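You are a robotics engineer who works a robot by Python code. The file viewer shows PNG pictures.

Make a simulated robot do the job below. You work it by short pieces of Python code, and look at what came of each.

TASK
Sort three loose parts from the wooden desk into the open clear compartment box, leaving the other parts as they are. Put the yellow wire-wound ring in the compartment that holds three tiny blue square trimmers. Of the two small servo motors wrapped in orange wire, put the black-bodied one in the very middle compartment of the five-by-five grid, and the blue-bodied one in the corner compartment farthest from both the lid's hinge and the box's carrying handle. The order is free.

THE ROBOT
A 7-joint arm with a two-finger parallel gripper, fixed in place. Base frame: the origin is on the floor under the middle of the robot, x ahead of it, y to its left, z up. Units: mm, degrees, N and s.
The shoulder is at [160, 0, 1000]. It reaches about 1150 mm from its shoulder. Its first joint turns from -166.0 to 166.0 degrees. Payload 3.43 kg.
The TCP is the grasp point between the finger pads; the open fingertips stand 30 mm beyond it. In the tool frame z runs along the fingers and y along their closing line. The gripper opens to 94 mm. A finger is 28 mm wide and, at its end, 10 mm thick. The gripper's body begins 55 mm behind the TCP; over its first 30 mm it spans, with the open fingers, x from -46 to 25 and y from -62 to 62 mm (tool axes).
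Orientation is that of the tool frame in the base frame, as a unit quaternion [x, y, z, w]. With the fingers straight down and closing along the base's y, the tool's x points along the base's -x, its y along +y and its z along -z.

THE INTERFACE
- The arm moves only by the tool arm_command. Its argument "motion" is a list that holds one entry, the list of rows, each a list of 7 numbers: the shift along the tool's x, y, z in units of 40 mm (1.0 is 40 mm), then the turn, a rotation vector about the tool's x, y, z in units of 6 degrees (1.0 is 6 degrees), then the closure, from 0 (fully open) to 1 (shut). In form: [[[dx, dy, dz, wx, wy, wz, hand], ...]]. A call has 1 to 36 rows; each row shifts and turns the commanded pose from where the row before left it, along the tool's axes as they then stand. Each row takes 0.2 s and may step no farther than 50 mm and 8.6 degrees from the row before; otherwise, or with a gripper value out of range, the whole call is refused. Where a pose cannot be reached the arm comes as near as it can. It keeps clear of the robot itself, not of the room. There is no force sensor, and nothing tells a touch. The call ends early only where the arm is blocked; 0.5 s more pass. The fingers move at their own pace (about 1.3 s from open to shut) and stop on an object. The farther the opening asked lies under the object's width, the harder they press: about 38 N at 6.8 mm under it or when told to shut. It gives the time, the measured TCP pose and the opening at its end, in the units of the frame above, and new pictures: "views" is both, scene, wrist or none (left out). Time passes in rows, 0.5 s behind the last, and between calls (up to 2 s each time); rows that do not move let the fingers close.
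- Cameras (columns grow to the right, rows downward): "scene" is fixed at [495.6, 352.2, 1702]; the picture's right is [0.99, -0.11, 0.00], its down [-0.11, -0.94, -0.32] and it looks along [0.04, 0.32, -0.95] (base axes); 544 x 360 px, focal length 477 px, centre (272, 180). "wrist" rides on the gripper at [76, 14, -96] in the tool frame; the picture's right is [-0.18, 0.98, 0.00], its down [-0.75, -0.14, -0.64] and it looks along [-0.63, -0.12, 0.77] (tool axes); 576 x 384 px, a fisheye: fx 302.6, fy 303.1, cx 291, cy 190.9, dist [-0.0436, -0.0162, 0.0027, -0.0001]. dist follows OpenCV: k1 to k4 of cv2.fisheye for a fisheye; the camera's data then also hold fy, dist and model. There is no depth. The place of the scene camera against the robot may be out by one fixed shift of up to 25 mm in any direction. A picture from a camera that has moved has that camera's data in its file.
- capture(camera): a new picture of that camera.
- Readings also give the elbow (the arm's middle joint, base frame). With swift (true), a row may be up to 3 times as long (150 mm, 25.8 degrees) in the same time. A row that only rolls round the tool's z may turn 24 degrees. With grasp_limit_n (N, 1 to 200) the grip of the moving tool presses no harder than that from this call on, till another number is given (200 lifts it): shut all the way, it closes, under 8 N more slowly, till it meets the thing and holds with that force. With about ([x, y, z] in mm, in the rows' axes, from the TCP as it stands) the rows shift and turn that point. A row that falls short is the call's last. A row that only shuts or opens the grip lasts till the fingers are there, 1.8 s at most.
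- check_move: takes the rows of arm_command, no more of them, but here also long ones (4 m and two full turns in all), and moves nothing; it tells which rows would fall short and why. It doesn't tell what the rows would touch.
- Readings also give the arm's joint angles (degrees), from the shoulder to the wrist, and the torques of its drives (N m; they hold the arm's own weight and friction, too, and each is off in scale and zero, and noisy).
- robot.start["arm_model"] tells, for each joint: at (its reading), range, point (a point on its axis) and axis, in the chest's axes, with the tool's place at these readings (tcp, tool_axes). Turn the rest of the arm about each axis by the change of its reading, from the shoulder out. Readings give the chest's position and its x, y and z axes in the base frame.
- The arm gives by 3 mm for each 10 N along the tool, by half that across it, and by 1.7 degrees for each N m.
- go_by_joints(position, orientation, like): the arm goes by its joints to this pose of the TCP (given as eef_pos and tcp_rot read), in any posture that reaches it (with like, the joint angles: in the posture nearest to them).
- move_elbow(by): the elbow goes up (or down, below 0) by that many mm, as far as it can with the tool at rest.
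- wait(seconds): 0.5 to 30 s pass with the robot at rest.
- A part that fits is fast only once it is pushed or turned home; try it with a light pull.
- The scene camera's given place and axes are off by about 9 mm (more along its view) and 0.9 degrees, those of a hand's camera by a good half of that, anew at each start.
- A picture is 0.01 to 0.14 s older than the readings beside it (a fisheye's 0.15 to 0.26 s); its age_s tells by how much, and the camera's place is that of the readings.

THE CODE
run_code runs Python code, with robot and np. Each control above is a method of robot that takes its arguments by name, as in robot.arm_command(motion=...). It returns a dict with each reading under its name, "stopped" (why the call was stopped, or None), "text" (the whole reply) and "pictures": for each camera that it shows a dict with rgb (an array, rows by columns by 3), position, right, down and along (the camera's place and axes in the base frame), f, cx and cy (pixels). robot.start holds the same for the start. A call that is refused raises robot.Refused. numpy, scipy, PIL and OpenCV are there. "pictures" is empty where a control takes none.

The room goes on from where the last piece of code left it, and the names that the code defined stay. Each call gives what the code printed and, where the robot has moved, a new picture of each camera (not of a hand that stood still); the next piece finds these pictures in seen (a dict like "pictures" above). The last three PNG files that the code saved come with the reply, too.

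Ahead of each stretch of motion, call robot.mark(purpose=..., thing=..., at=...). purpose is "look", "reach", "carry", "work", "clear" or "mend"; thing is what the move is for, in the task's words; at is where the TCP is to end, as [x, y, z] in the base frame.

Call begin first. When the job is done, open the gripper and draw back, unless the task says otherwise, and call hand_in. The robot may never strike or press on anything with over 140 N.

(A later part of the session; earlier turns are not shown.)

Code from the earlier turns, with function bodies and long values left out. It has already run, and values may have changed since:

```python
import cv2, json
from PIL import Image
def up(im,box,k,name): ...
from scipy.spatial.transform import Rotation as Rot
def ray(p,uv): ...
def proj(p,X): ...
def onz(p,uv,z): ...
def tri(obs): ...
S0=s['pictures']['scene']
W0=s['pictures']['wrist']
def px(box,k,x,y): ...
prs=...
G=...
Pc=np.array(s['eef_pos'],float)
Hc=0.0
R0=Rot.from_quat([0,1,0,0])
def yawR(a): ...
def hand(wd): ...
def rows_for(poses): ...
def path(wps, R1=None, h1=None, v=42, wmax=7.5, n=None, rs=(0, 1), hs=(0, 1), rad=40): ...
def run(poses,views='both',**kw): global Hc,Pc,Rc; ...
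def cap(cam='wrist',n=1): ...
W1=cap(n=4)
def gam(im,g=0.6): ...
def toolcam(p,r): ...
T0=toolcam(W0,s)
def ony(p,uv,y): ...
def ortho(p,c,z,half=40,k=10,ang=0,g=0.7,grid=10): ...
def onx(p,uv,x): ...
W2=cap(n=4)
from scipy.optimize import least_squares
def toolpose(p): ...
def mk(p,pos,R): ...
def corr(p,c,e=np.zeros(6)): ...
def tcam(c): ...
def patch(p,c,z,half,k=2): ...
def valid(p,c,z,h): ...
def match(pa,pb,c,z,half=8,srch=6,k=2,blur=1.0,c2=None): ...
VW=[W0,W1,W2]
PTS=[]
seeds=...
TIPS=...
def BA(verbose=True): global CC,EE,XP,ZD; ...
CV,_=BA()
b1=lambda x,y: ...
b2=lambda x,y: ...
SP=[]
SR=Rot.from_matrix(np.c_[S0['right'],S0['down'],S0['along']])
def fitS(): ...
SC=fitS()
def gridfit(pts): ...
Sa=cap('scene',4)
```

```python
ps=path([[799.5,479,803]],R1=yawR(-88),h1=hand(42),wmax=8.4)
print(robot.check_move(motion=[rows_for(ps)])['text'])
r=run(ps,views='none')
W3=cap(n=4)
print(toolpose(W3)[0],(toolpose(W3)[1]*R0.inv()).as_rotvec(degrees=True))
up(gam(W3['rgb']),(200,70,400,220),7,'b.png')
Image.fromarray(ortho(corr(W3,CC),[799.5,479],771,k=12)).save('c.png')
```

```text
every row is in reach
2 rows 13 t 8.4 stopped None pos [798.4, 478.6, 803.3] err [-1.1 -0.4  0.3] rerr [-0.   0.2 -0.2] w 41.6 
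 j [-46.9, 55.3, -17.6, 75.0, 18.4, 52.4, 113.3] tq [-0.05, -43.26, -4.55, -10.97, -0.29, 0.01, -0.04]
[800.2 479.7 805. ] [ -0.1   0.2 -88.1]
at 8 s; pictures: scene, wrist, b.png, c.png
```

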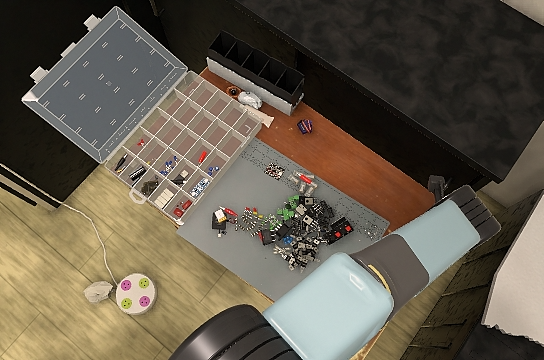

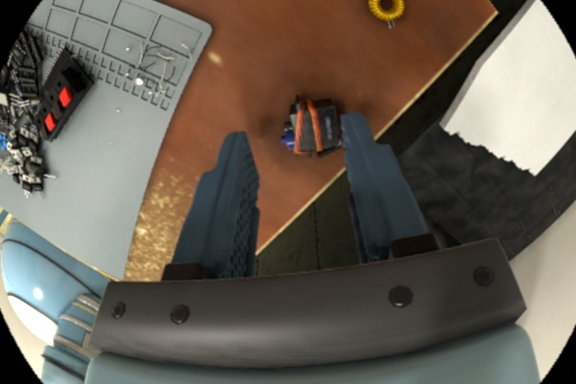

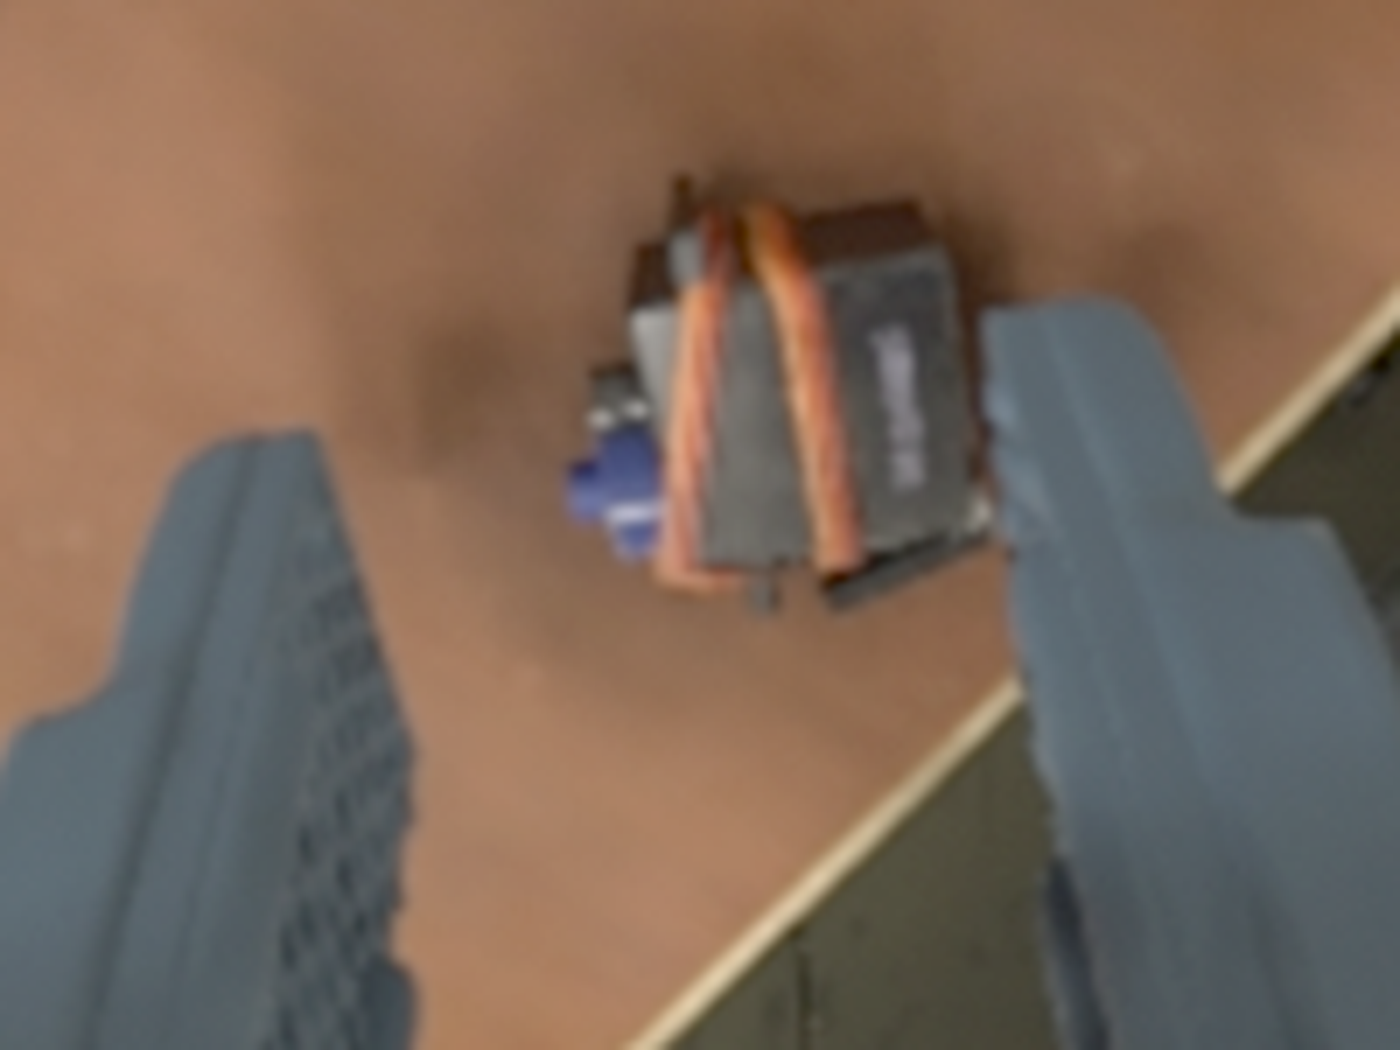

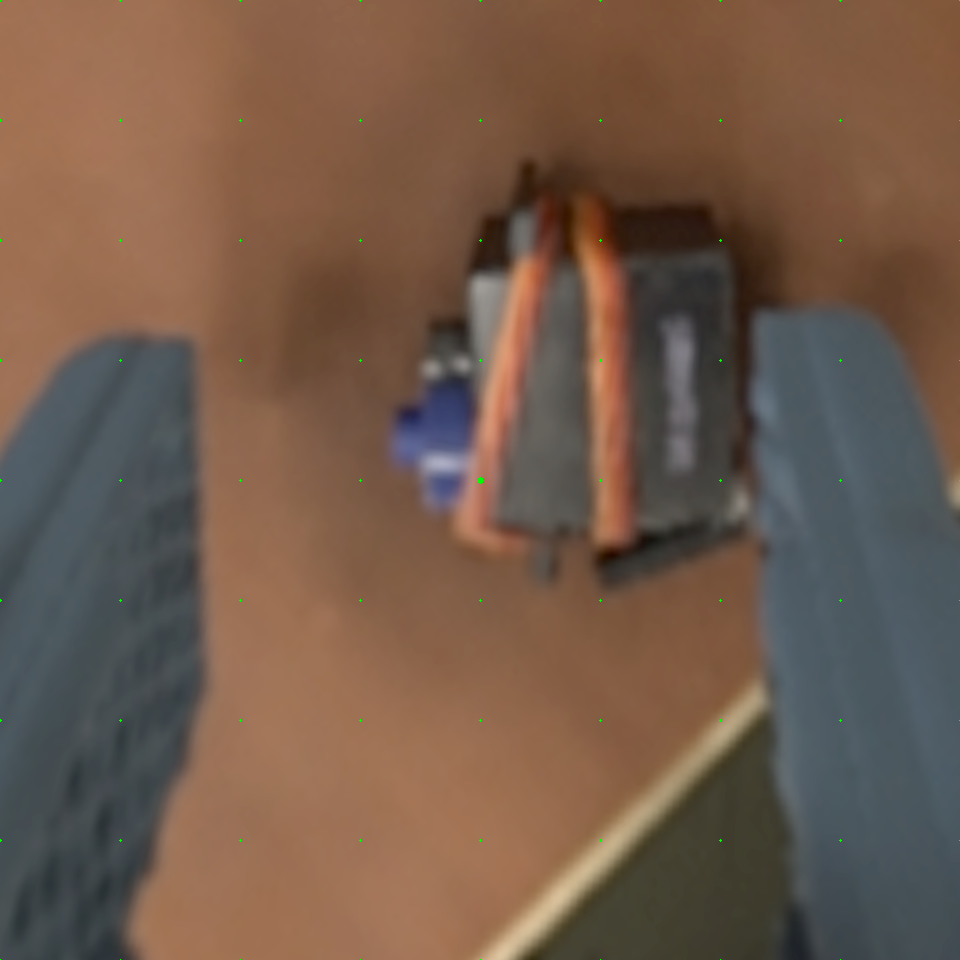

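```python
VW.append(W3)
o=[ortho(corr(W,CC),[745,480],755,half=130,k=3.2,grid=20,g=.8) for W in (W1,W3)]
Image.fromarray(np.hstack(o)).save('a.png')
C3=corr(W3,CC)
for (kind,ob),X in zip(PTS,XP):
    m=match(CV[1],C3,X,ZD,half=7,srch=6,blur=.5,c2=X+[6,7,0])
    print(X,m)
b3=lambda x,y:px((200,70),7,x,y)
for n,a,b in [('label',b2(502,798),b3(900,408)),('tabR',b2(668,622),b3(687,255)),('tabL',b2(280,690),b3(765,595))]:
    print(n,tri([(CV[2],a),(C3,b)]))
```

```text
[760.7 523.1 755.3] (array([214.1,  57.4]), 0.9403225779533386, array([-1.1, -3. ], dtype=float32))
[748.7 599.5 755.3] None
[766.  587.9 755.3] None
[782.1 562.9 755.3] None
[798.  557.5 755.3] None
[735.8 445.1 755.3] (array([209.6, 184.4]), 0.39586004614830017, array([-1.7, -2.8], dtype=float32))
[722.9 442.3 755.3] (array([193.3, 189.9]), 0.7495856881141663, array([-1.5, -2.8], dtype=float32))
[716.8 469.  755.3] (array([171.2, 158. ]), 0.9527891278266907, array([-1.2, -2.9], dtype=float32))
[717.8 455.3 755.3] (array([180.6, 175.8]), 0.9847398996353149, array([-1. , -3.3], dtype=float32))
[698.3 439.7 755.3] (array([164.2, 197.4]), 0.9924049973487854, array([-1.1, -3.3], dtype=float32))
[672.6 369.2 755.3] (array([168.5, 254.9]), 0.6287385821342468, array([-1.5,  5.6], dtype=float32))
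[671.  314.4 755.3] (array([197.2, 294. ]), 0.36465999484062195, array([ 1.1, -3.5], dtype=float32))
[645.3 297.2 755.3] None
[694.7 431.9 755.3] (array([164.3, 206.2]), 0.9902505278587341, array([-1.1, -3.4], dtype=float32))
label (array([816.7, 480.1, 759.6]), [0.0, 0.0])
tabR (array([802.5, 494.9, 759.9]), [0.0, 0.0])
tabL (array([804.6, 464.1, 758.9]), [0.0, 0.0])
at 8 s; pictures: a.png
```

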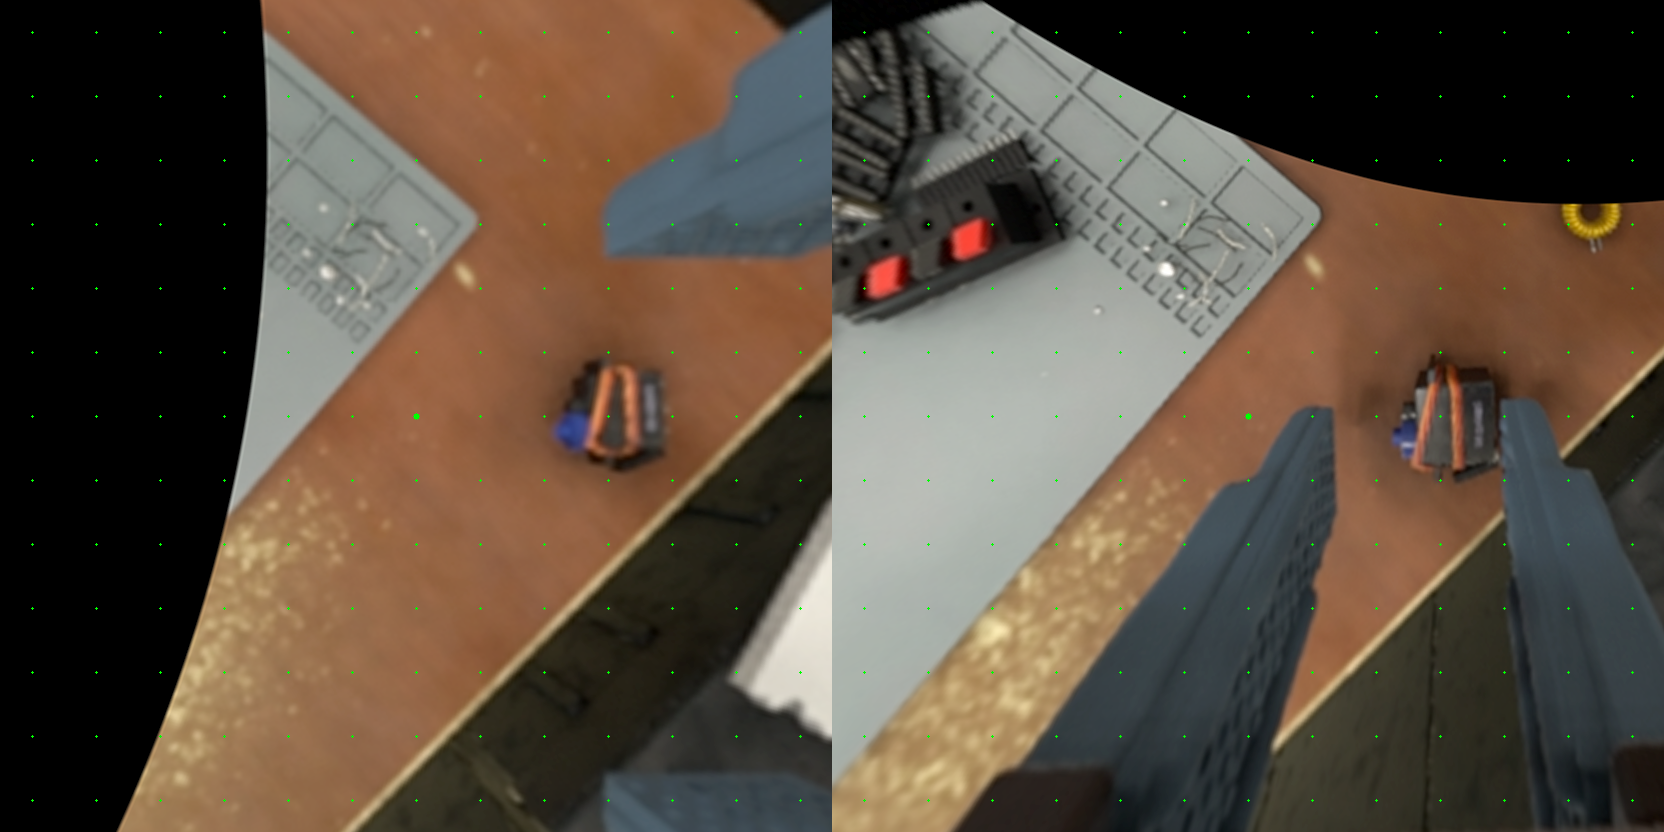

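```python
for (kind,ob),X in zip(PTS,XP):
    m=match(CV[1],C3,X,ZD,half=7,srch=6,blur=.5,c2=X+[6,7,0])
    if m and m[1]>.9: ob.append((3,m[0]))
PTS.append(('free',[(1,b1(552,635)),(2,b2(502,798)),(3,b3(900,408))]))
PTS.append(('free',[(2,b2(668,622)),(3,b3(687,255))]))
PTS.append(('free',[(2,b2(280,690)),(3,b3(765,595))]))
# mat marks
for X in ([716,545,757],[727,532,757],[740,535,757],[730,510,757]):
    X=np.array(X,float);ob=[(1,proj(CV[1],X)[0])]
    m=match(CV[1],C3,X,757,half=8,srch=6,blur=.6,c2=X+[4,3,0]);print(m)
    if m and m[1]>.7: ob.append((3,m[0]));PTS.append(('free',ob))
PTS.append(('free',[(0,px((320,0),6,909,651)),(3,proj(C3,[745+(1098-832-416)/3.2,480+(416-310)/3.2,755])[0])]))
TIPS.append((b3(318,430),b3(415,745),b3(983,310)))
print(onz(T0,TIPS[-1][0],30),onz(T0,TIPS[-1][2],30))
CV,_=BA()
print(XP[-8:])
```

```text
(array([124.1,  39.5]), 0.5662571787834167, array([-0.2,  4.3], dtype=float32))
(array([149.5,  61.4]), 0.7846236228942871, array([0. , 0.1], dtype=float32))
(array([169.7,  49.5]), 0.5220173001289368, array([ 0.3, -0.1], dtype=float32))
(array([165.9,  97.5]), 0.7328067421913147, array([-0.3, -0.6], dtype=float32))
[ 13.3 -19.8  30. ] [14.1 25.6 30. ]
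cam [-2.93 -3.56  5.33  0.03 -0.03 -0.07] sd [0.93 0.39 1.42 0.13 0.17 0.15] desk 749.6 1.2 rim 789.6 30.0 rms 0.45
[[-0.19 -0.   -0.03 -0.01  0.05  0.06]
 [ 0.48 -0.4   0.14  0.   -0.06 -0.01]
 [ 0.14  0.84 -0.38  0.   -0.01 -0.  ]
 [-0.39 -0.12  0.21  0.01  0.   -0.02]]
[[648.6 296.9 749.6]
 [698.2 431.7 749.6]
 [815.6 480.8 762.5]
 [802.2 494.8 762.6]
 [804.1 465.4 761.4]
 [730.5 531.9 752.5]
 [733.5 509.5 753.2]
 [699.4 510.7 752.8]]
at 8 s; pictures: none, as the robot has not moved
```

```python
o=[ortho(CV[i],[804,479],762,half=28,k=14) for i in (2,3)]
Image.fromarray(np.hstack(o)).save('a.png')
print('shaft',onz(CV[3],b3(568,490),756),'bottom',onz(CV[3],b3(948,250),762),onz(CV[3],b3(980,520),762),'conn',onz(CV[3],b3(833,608),760),'tab',onz(CV[3],b3(683,232),762),onz(CV[3],b3(683,178),750))
print('ring',onz(CV[3],(386,3),754), 'Pc',Pc)
```

```text
shaft [790.2 473.7 756. ] bottom [820.1 492.6 762. ] [820.7 470.3 762. ] conn [809.1 462.7 760. ] tab [802.2 496.3 762. ] [802.2 495.5 750. ]
ring [850.5 541.3 754. ] Pc [799.5 479.  803. ]
at 8 s; pictures: a.png
```

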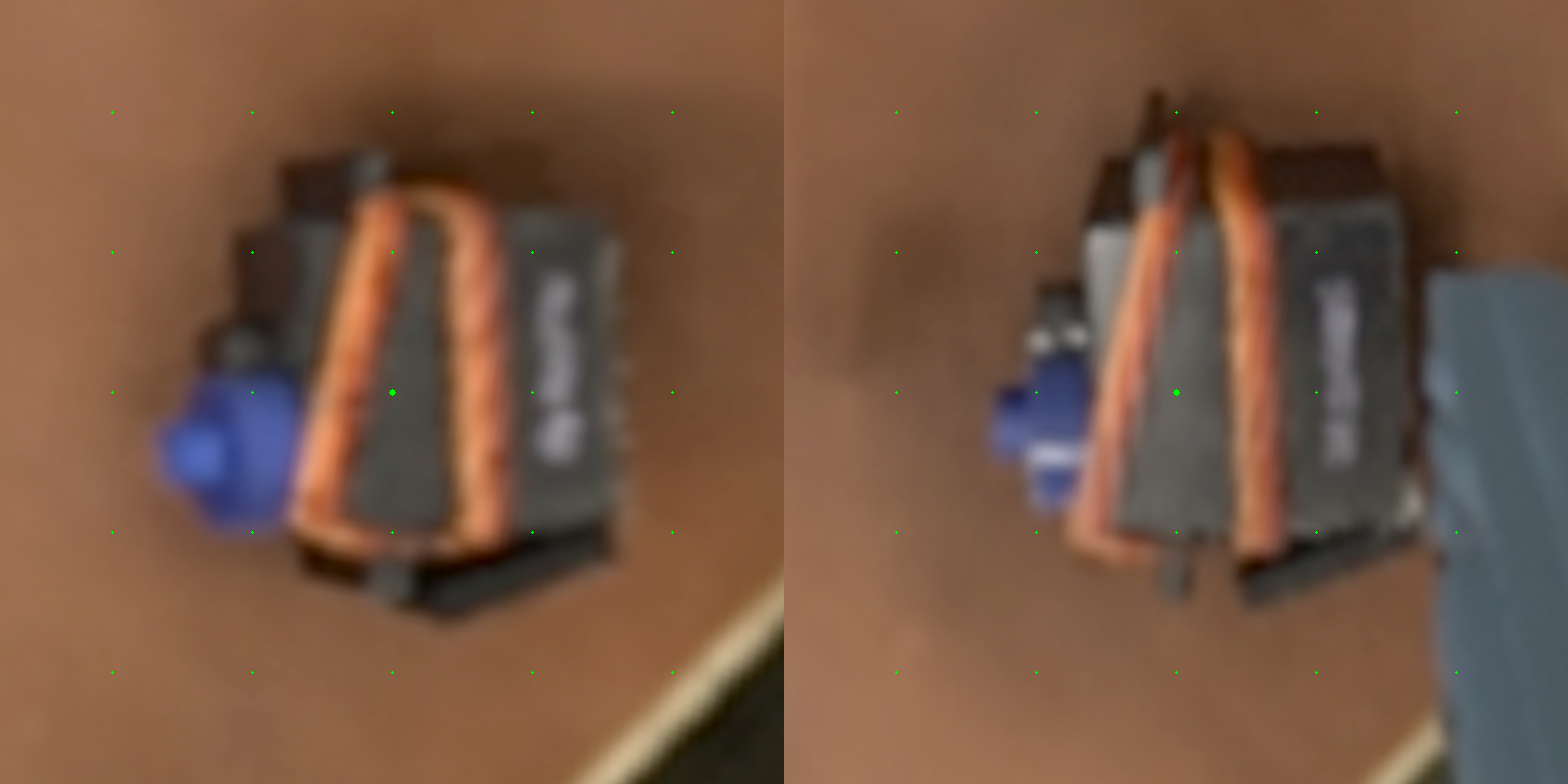

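```python
robot.mark(purpose='reach',thing='black-bodied servo motor',at=[805.2,479.2,783])
ps=path([[804.5,479.2,795],[805.2,479.2,783]],R1=yawR(-87.6),v=9,rad=6)
ps+= [ps[-1],(ps[-1][0],ps[-1][1],1.0)]
r=run(ps,views='none',grasp_limit_n=15)
W4=cap(n=4)
print(toolpose(W4)[0],(toolpose(W4)[1]*R0.inv()).as_rotvec(degrees=True))
up(gam(W4['rgb']),(200,70,400,220),7,'b.png')
```

```text
3 rows 6 t 10.6 stopped None pos [803.1, 478.4, 784.7] err [-2.1 -0.8  1.7] rerr [-0.1  0.1 -0.1] w 29.9 
 j [-46.4, 57.2, -17.3, 74.1, 18.5, 51.4, 112.7] tq [-0.56, -42.29, -3.9, -9.56, -0.15, 0.1, -0.02]
[804.7 478.9 785. ] [  0.   -0.1 -87.6]
at 11 s; pictures: scene, wrist, b.png
```

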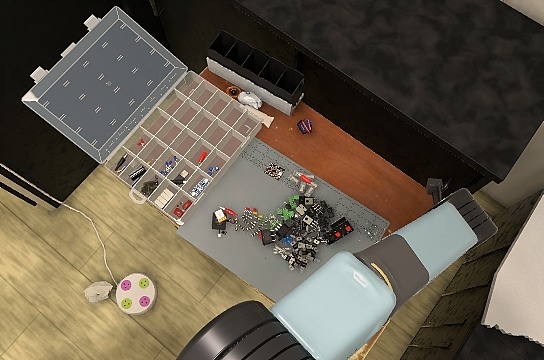

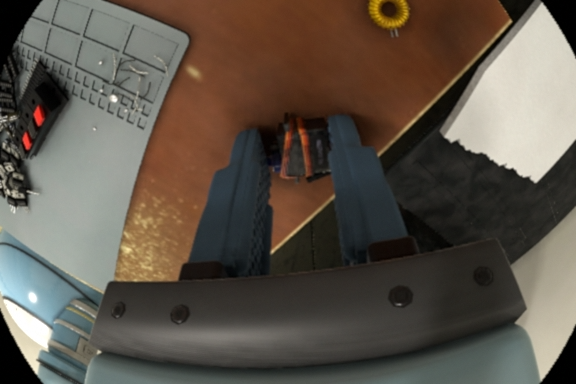

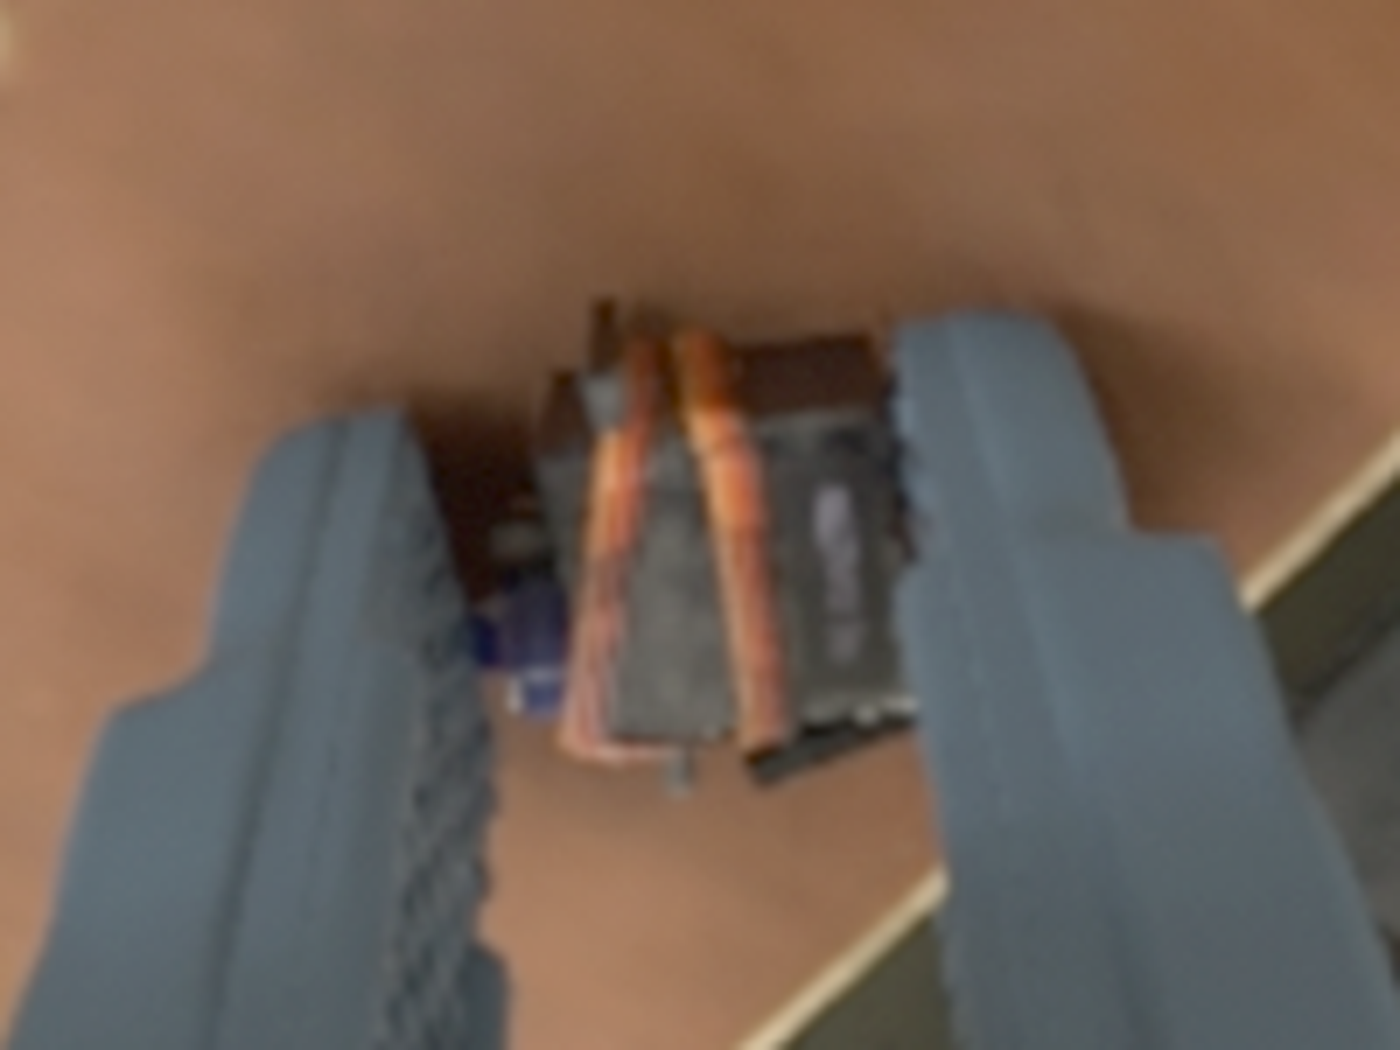

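```python
TC=tcam(CC)
for n,q,z in [('tipL',(405,408),30),('tipR',(893,325),30),('tabnear',(603,372),23),('tabnear low',(603,300),35),('tabfar',(680,795),23),('conn',(760,785),25)]: print(n,onz(TC,b3(*q),z))
for n,q in [('outL',(212,630)),('outL',(250,470)),('outR',(1065,345)),('outR',(1125,510)),('stepL',(110,715)),('stepR',(1215,542))]: print(n,onx(TC,b3(*q),13.4))
def mkSP():
    SP=[]
    for n,z in [('matA',ZD+3),('matB',ZD+3),('dot',ZD+3.2),('spot',ZD),('patch',ZD)]:
        a,b=prs[n];SP.append((px((240,180),6,*a),onz(CV[0],px((320,0),6,*b),z)))
    SP.append((px((240,180),6,822,96),onz(CV[1],px((0,0),3,1329,154),ZD)))
    SP.append((px((240,180),6,876,122),onz(CV[1],px((0,0),3,1298,206),ZD)))
    SP.append((px((270,100),6,133,335),onz(CV[0],px((320,0),6,1364,340),ZD)))
    SP.append((px((270,100),6,124,175),onz(CV[0],px((320,0),6,1457,366),ZD)))
    SP.append((px((270,100),6,958,708),onz(corr(W4,CC),(389,9),ZD+6)))
    return SP
SP=mkSP();SC=fitS();print(SP[-1])
GM=gridfit({k:onz(SC,px((90,55),6,*v),787) for k,v in G.items() if 0<k[0]<5});print(GM)
GM=GM[0]
def cell(i,j,M=None):
    M=GM if M is None else M
    return M[0]+(i-2)*M[1]+(j-2)*M[2]
print(cell(2,2),cell(4,4),cell(4,2))
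```

```text
tipL [ 13.4 -16.   30. ]
tipR [13.6 15.7 30. ]
tabnear [16.9 -2.1 23. ]
tabnear low [16.2 -2.5 35. ]
tabfar [-15.8  -3.2  23. ]
conn [-17.5   2.2  25. ]
outL [ 13.4 -25.1   7. ]
outL [ 13.4 -25.7  25.4]
outR [13.4 25.8 24.4]
outR [13.4 25.7  4.6]
stepL [ 13.4 -29.9   0.2]
stepR [13.4 29.7  0.4]
[ -0.7 -10.7  -1.5  -0.4  -0.4  -0.2] [-0.2 -0.2 -0.1 -0.5  0.4  0.2 -0.1  0.1 -0.3  0.7 -0.1 -0.1  0.2 -0.   0.6 -0.2 -0.3  0.6  0.1 -0.3]
((429.16666666666663, 217.5), array([849.6, 540.1, 755.6]))
(array([[367.2, 750.3],
       [ 28.8, -26.9],
       [ 37.8,  41. ]]), np.float64(39.38380129543563), np.float64(55.76444224574647), np.float64(-43.04879715530055), np.float64(47.34439471814566), np.float64(0.8606180554995149))
[367.2 750.3] [500.4 778.6] [424.8 696.5]
at 11 s; pictures: none, as the robot has not moved
```

```python
U=GM[1]/np.linalg.norm(GM[1]);Vv=GM[2]/np.linalg.norm(GM[2])
robot.mark(purpose='carry',thing='black-bodied servo motor',at=[367,750,792])
t=cell(2,2)+U*45
ps=path([[800,483,868],[t[0],t[1],868]],R1=yawR(-42.8),rs=(.1,.9),rad=60,v=40)
print(robot.check_move(motion=[rows_for(ps)])['text'])
r=run(ps,views='none')
W5=cap(n=4)
print(toolpose(W5)[0],(toolpose(W5)[1]*R0.inv()).as_rotvec(degrees=True))
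up(W5['rgb'],(0,0,576,384),3,'a.png')
Image.fromarray(ortho(corr(W5,CC),cell(2,2)+U*50,787,half=130,k=5,ang=-42.8,grid=0,g=1)).save('c.png')
```

```text
every row is in reach
4 rows 16 t 14.3 stopped None pos [399.2, 719.5, 869.3] err [-0.9 -0.1  1.3] rerr [ 0.1 -0.1 -0. ] w 10.2 
 j [-77.0, 45.8, -8.4, 82.9, 7.6, 51.8, 109.2] tq [-0.15, -40.52, -2.29, -11.48, -0.1, 0.28, -0.03]
[399.7 719.2 870.5] [  0.   -0.  -42.7]
at 14 s; pictures: scene, wrist, a.png, c.png
```

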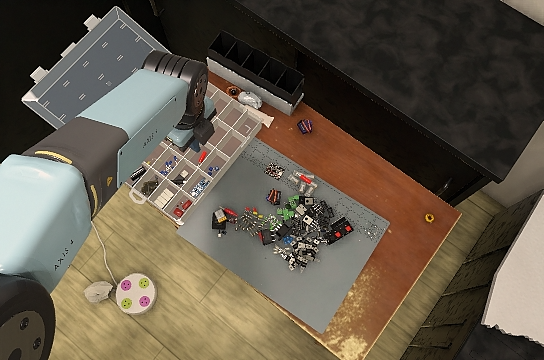

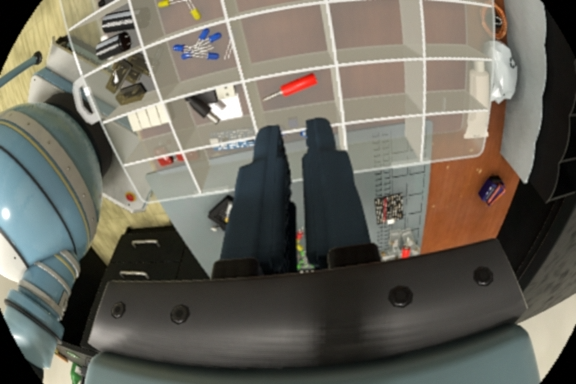

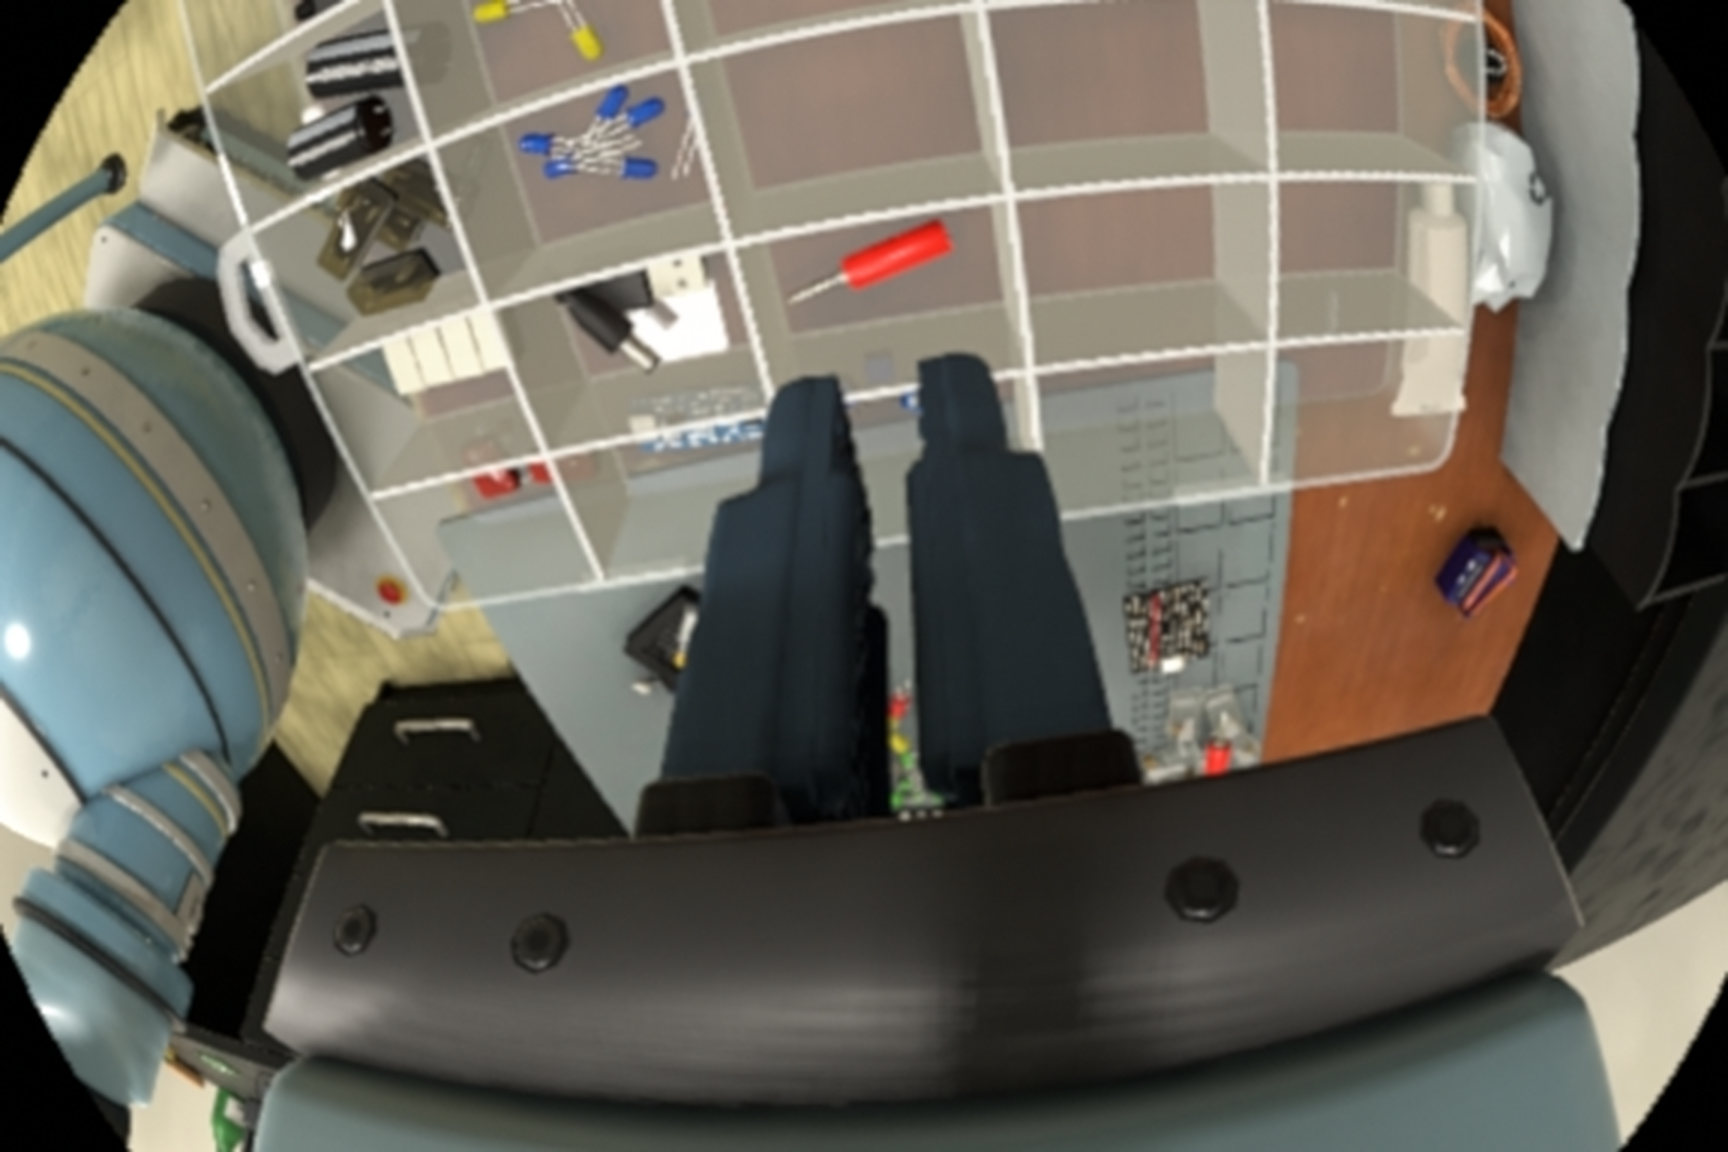

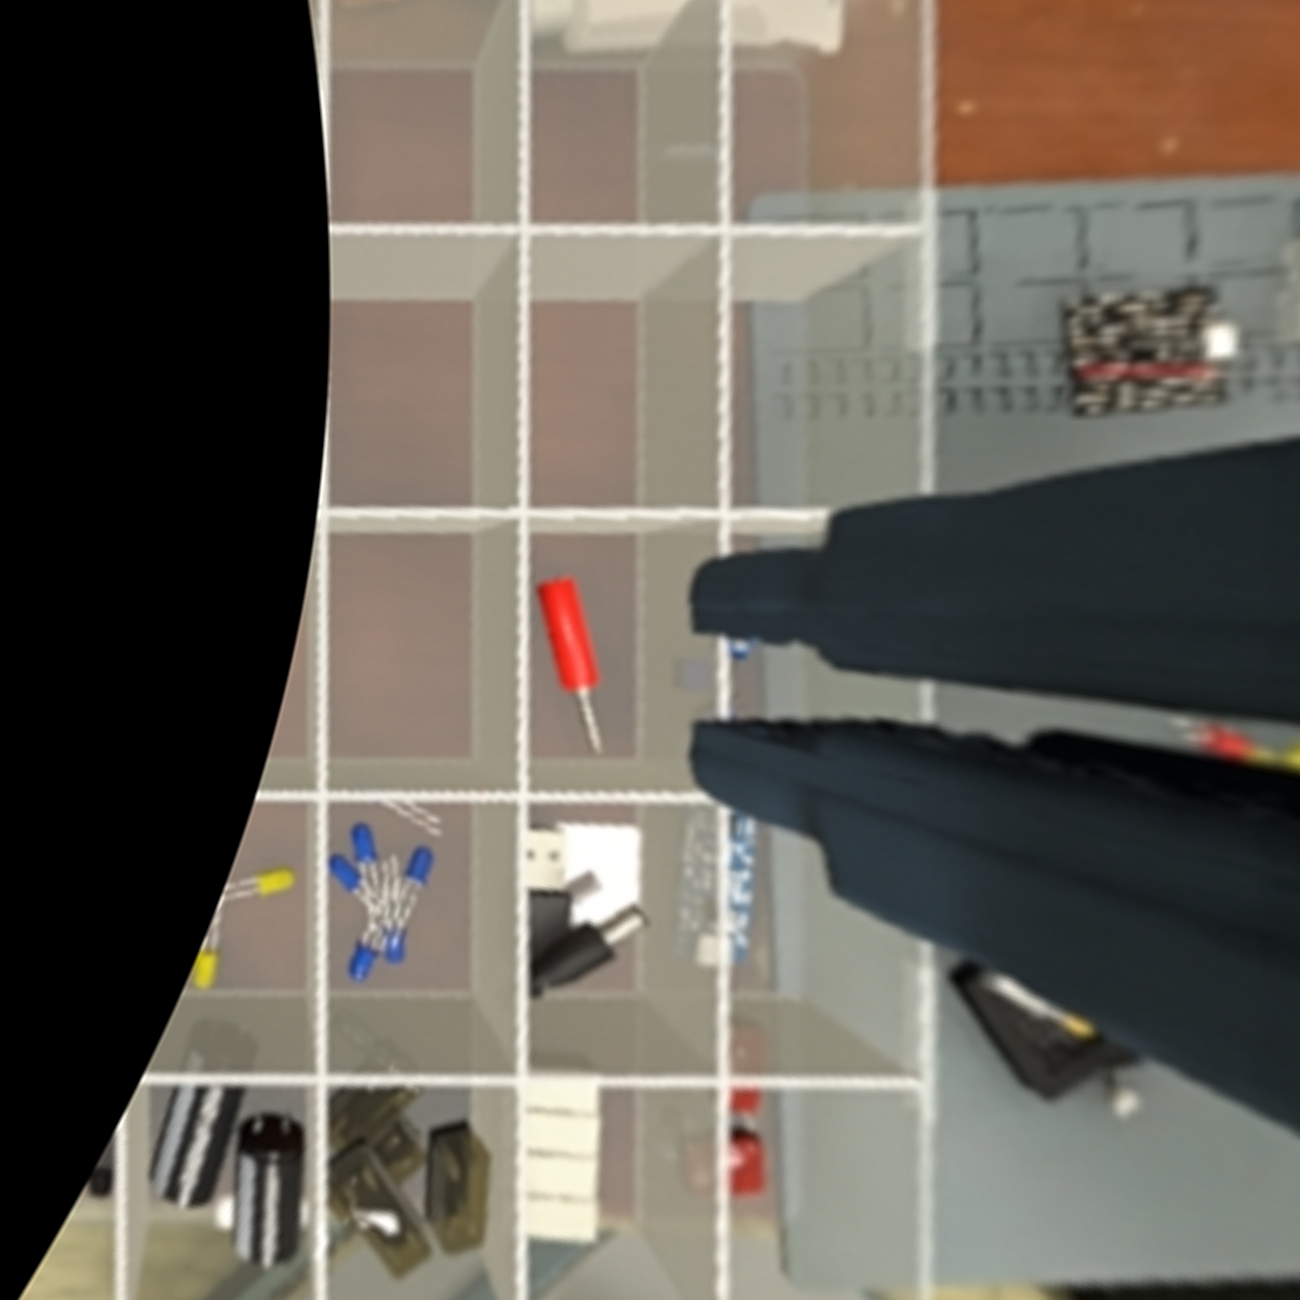

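```python
Sb=cap('scene',4)
box=(235,155,325,245)
A=Image.fromarray(gam(S0['rgb'],.8)).crop(box).resize((900,900),Image.LANCZOS);B=Image.fromarray(gam(Sb['rgb'],.8)).crop(box).resize((900,900),Image.LANCZOS)
Image.fromarray(np.hstack([np.array(A),np.array(B)])).save('a.png')
up(gam(Sb['rgb']),(254,177,294,217),24,'b.png')
d=np.abs(Sb['rgb'].astype(float)-Sa['rgb']).max(-1)
Image.fromarray(np.clip(d*4,0,255).astype(np.uint8)).resize((1088,720)).save('c.png')
print(onz(SC,(274,197),762))
print(onz(TC,px((0,0),3,838,375),30),onz(TC,px((0,0),3,918,362),30))
```

```text
[539.2 617.3 762. ]
[13.1 -6.1 30. ] [13.1  6.  30. ]
at 14 s; pictures: a.png, b.png, c.png
```

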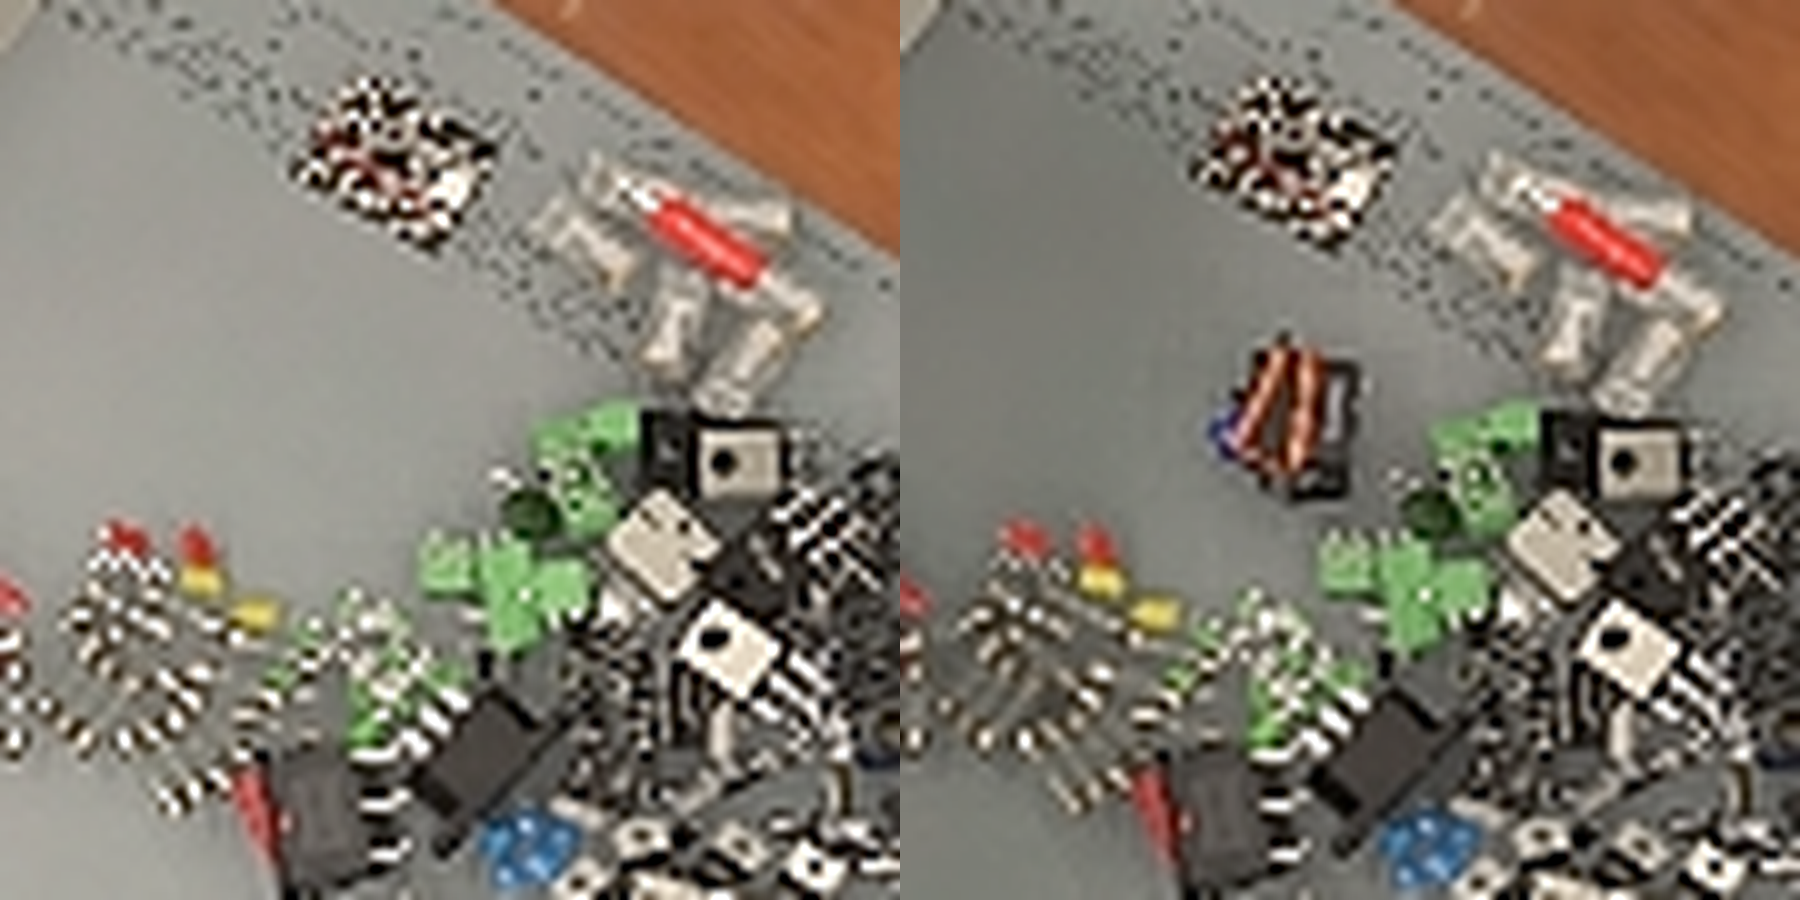

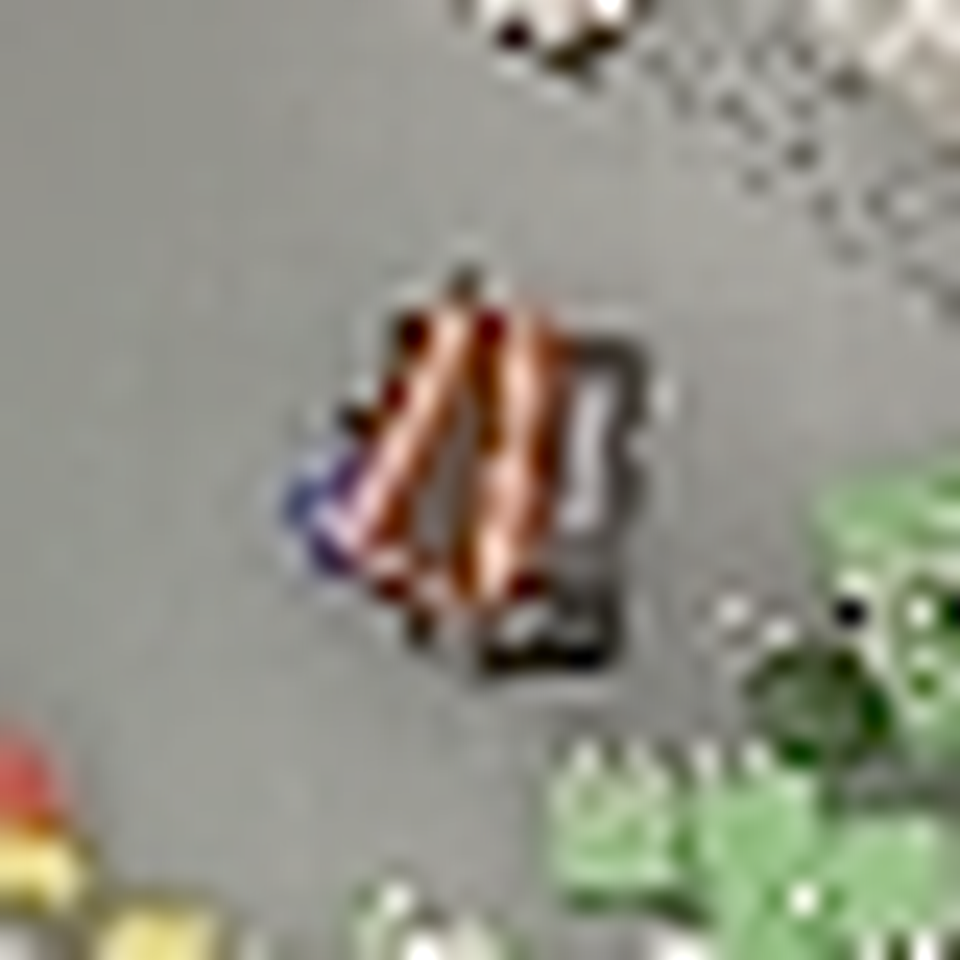

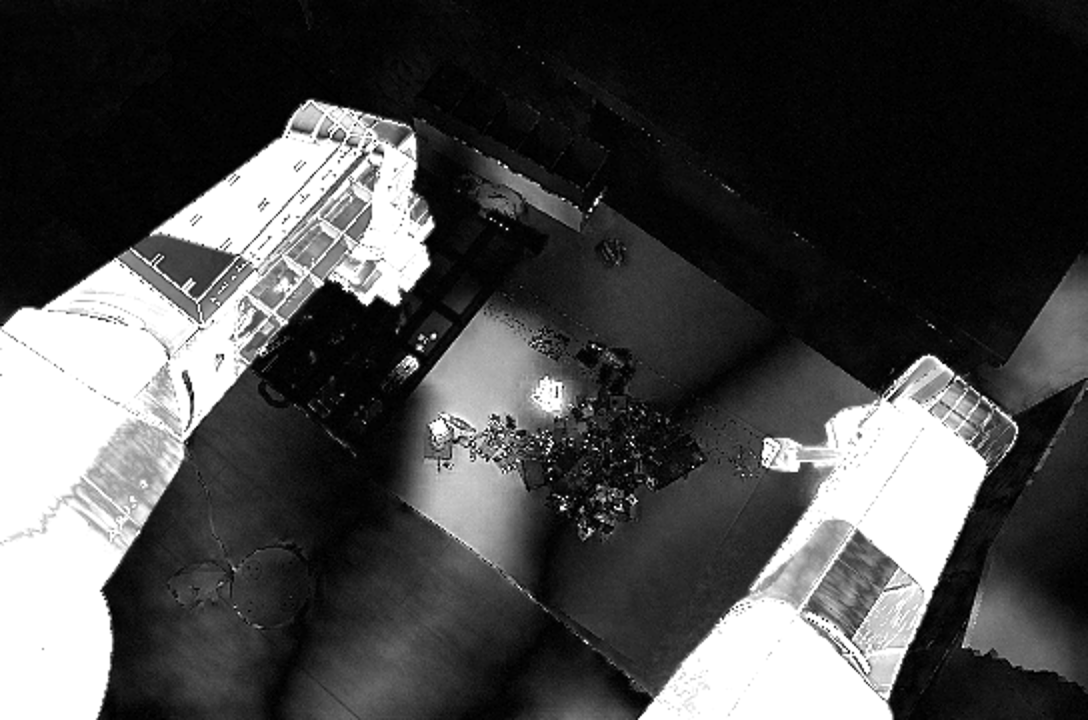

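```python
def sethand(ps,h,i0=0): return [(p,r_,(h if i>=i0 else Hc)) for i,(p,r_,_) in enumerate(ps)]
robot.mark(purpose='mend',thing='black-bodied servo motor',at=[539,617,784])
ps=sethand(path([[490,650,862],[530,621,828]],R1=yawR(-26),v=36),hand(42))
r=run(ps,views='none')
W6=cap(n=4)
print(toolpose(W6)[0],(toolpose(W6)[1]*R0.inv()).as_rotvec(degrees=True))
up(gam(W6['rgb'],.7),(200,50,400,200),7,'b.png')
Image.fromarray(ortho(corr(W6,CC),[539,617],765,half=50,k=12,ang=-26)).save('c.png')
```

```text
5 rows 7 t 16.3 stopped None pos [529.1, 622.7, 830.4] err [-0.9  1.7  2.4] rerr [0.3 0.2 0.1] w 41.7 
 j [-61.8, 45.0, -3.8, 90.6, 4.2, 44.5, 82.1] tq [-0.72, -39.18, -1.56, -10.3, -0.2, 0.15, 0.13]
[529.3 622.7 830.8] [  0.1   0.3 -26. ]
at 16 s; pictures: scene, wrist, b.png, c.png
```

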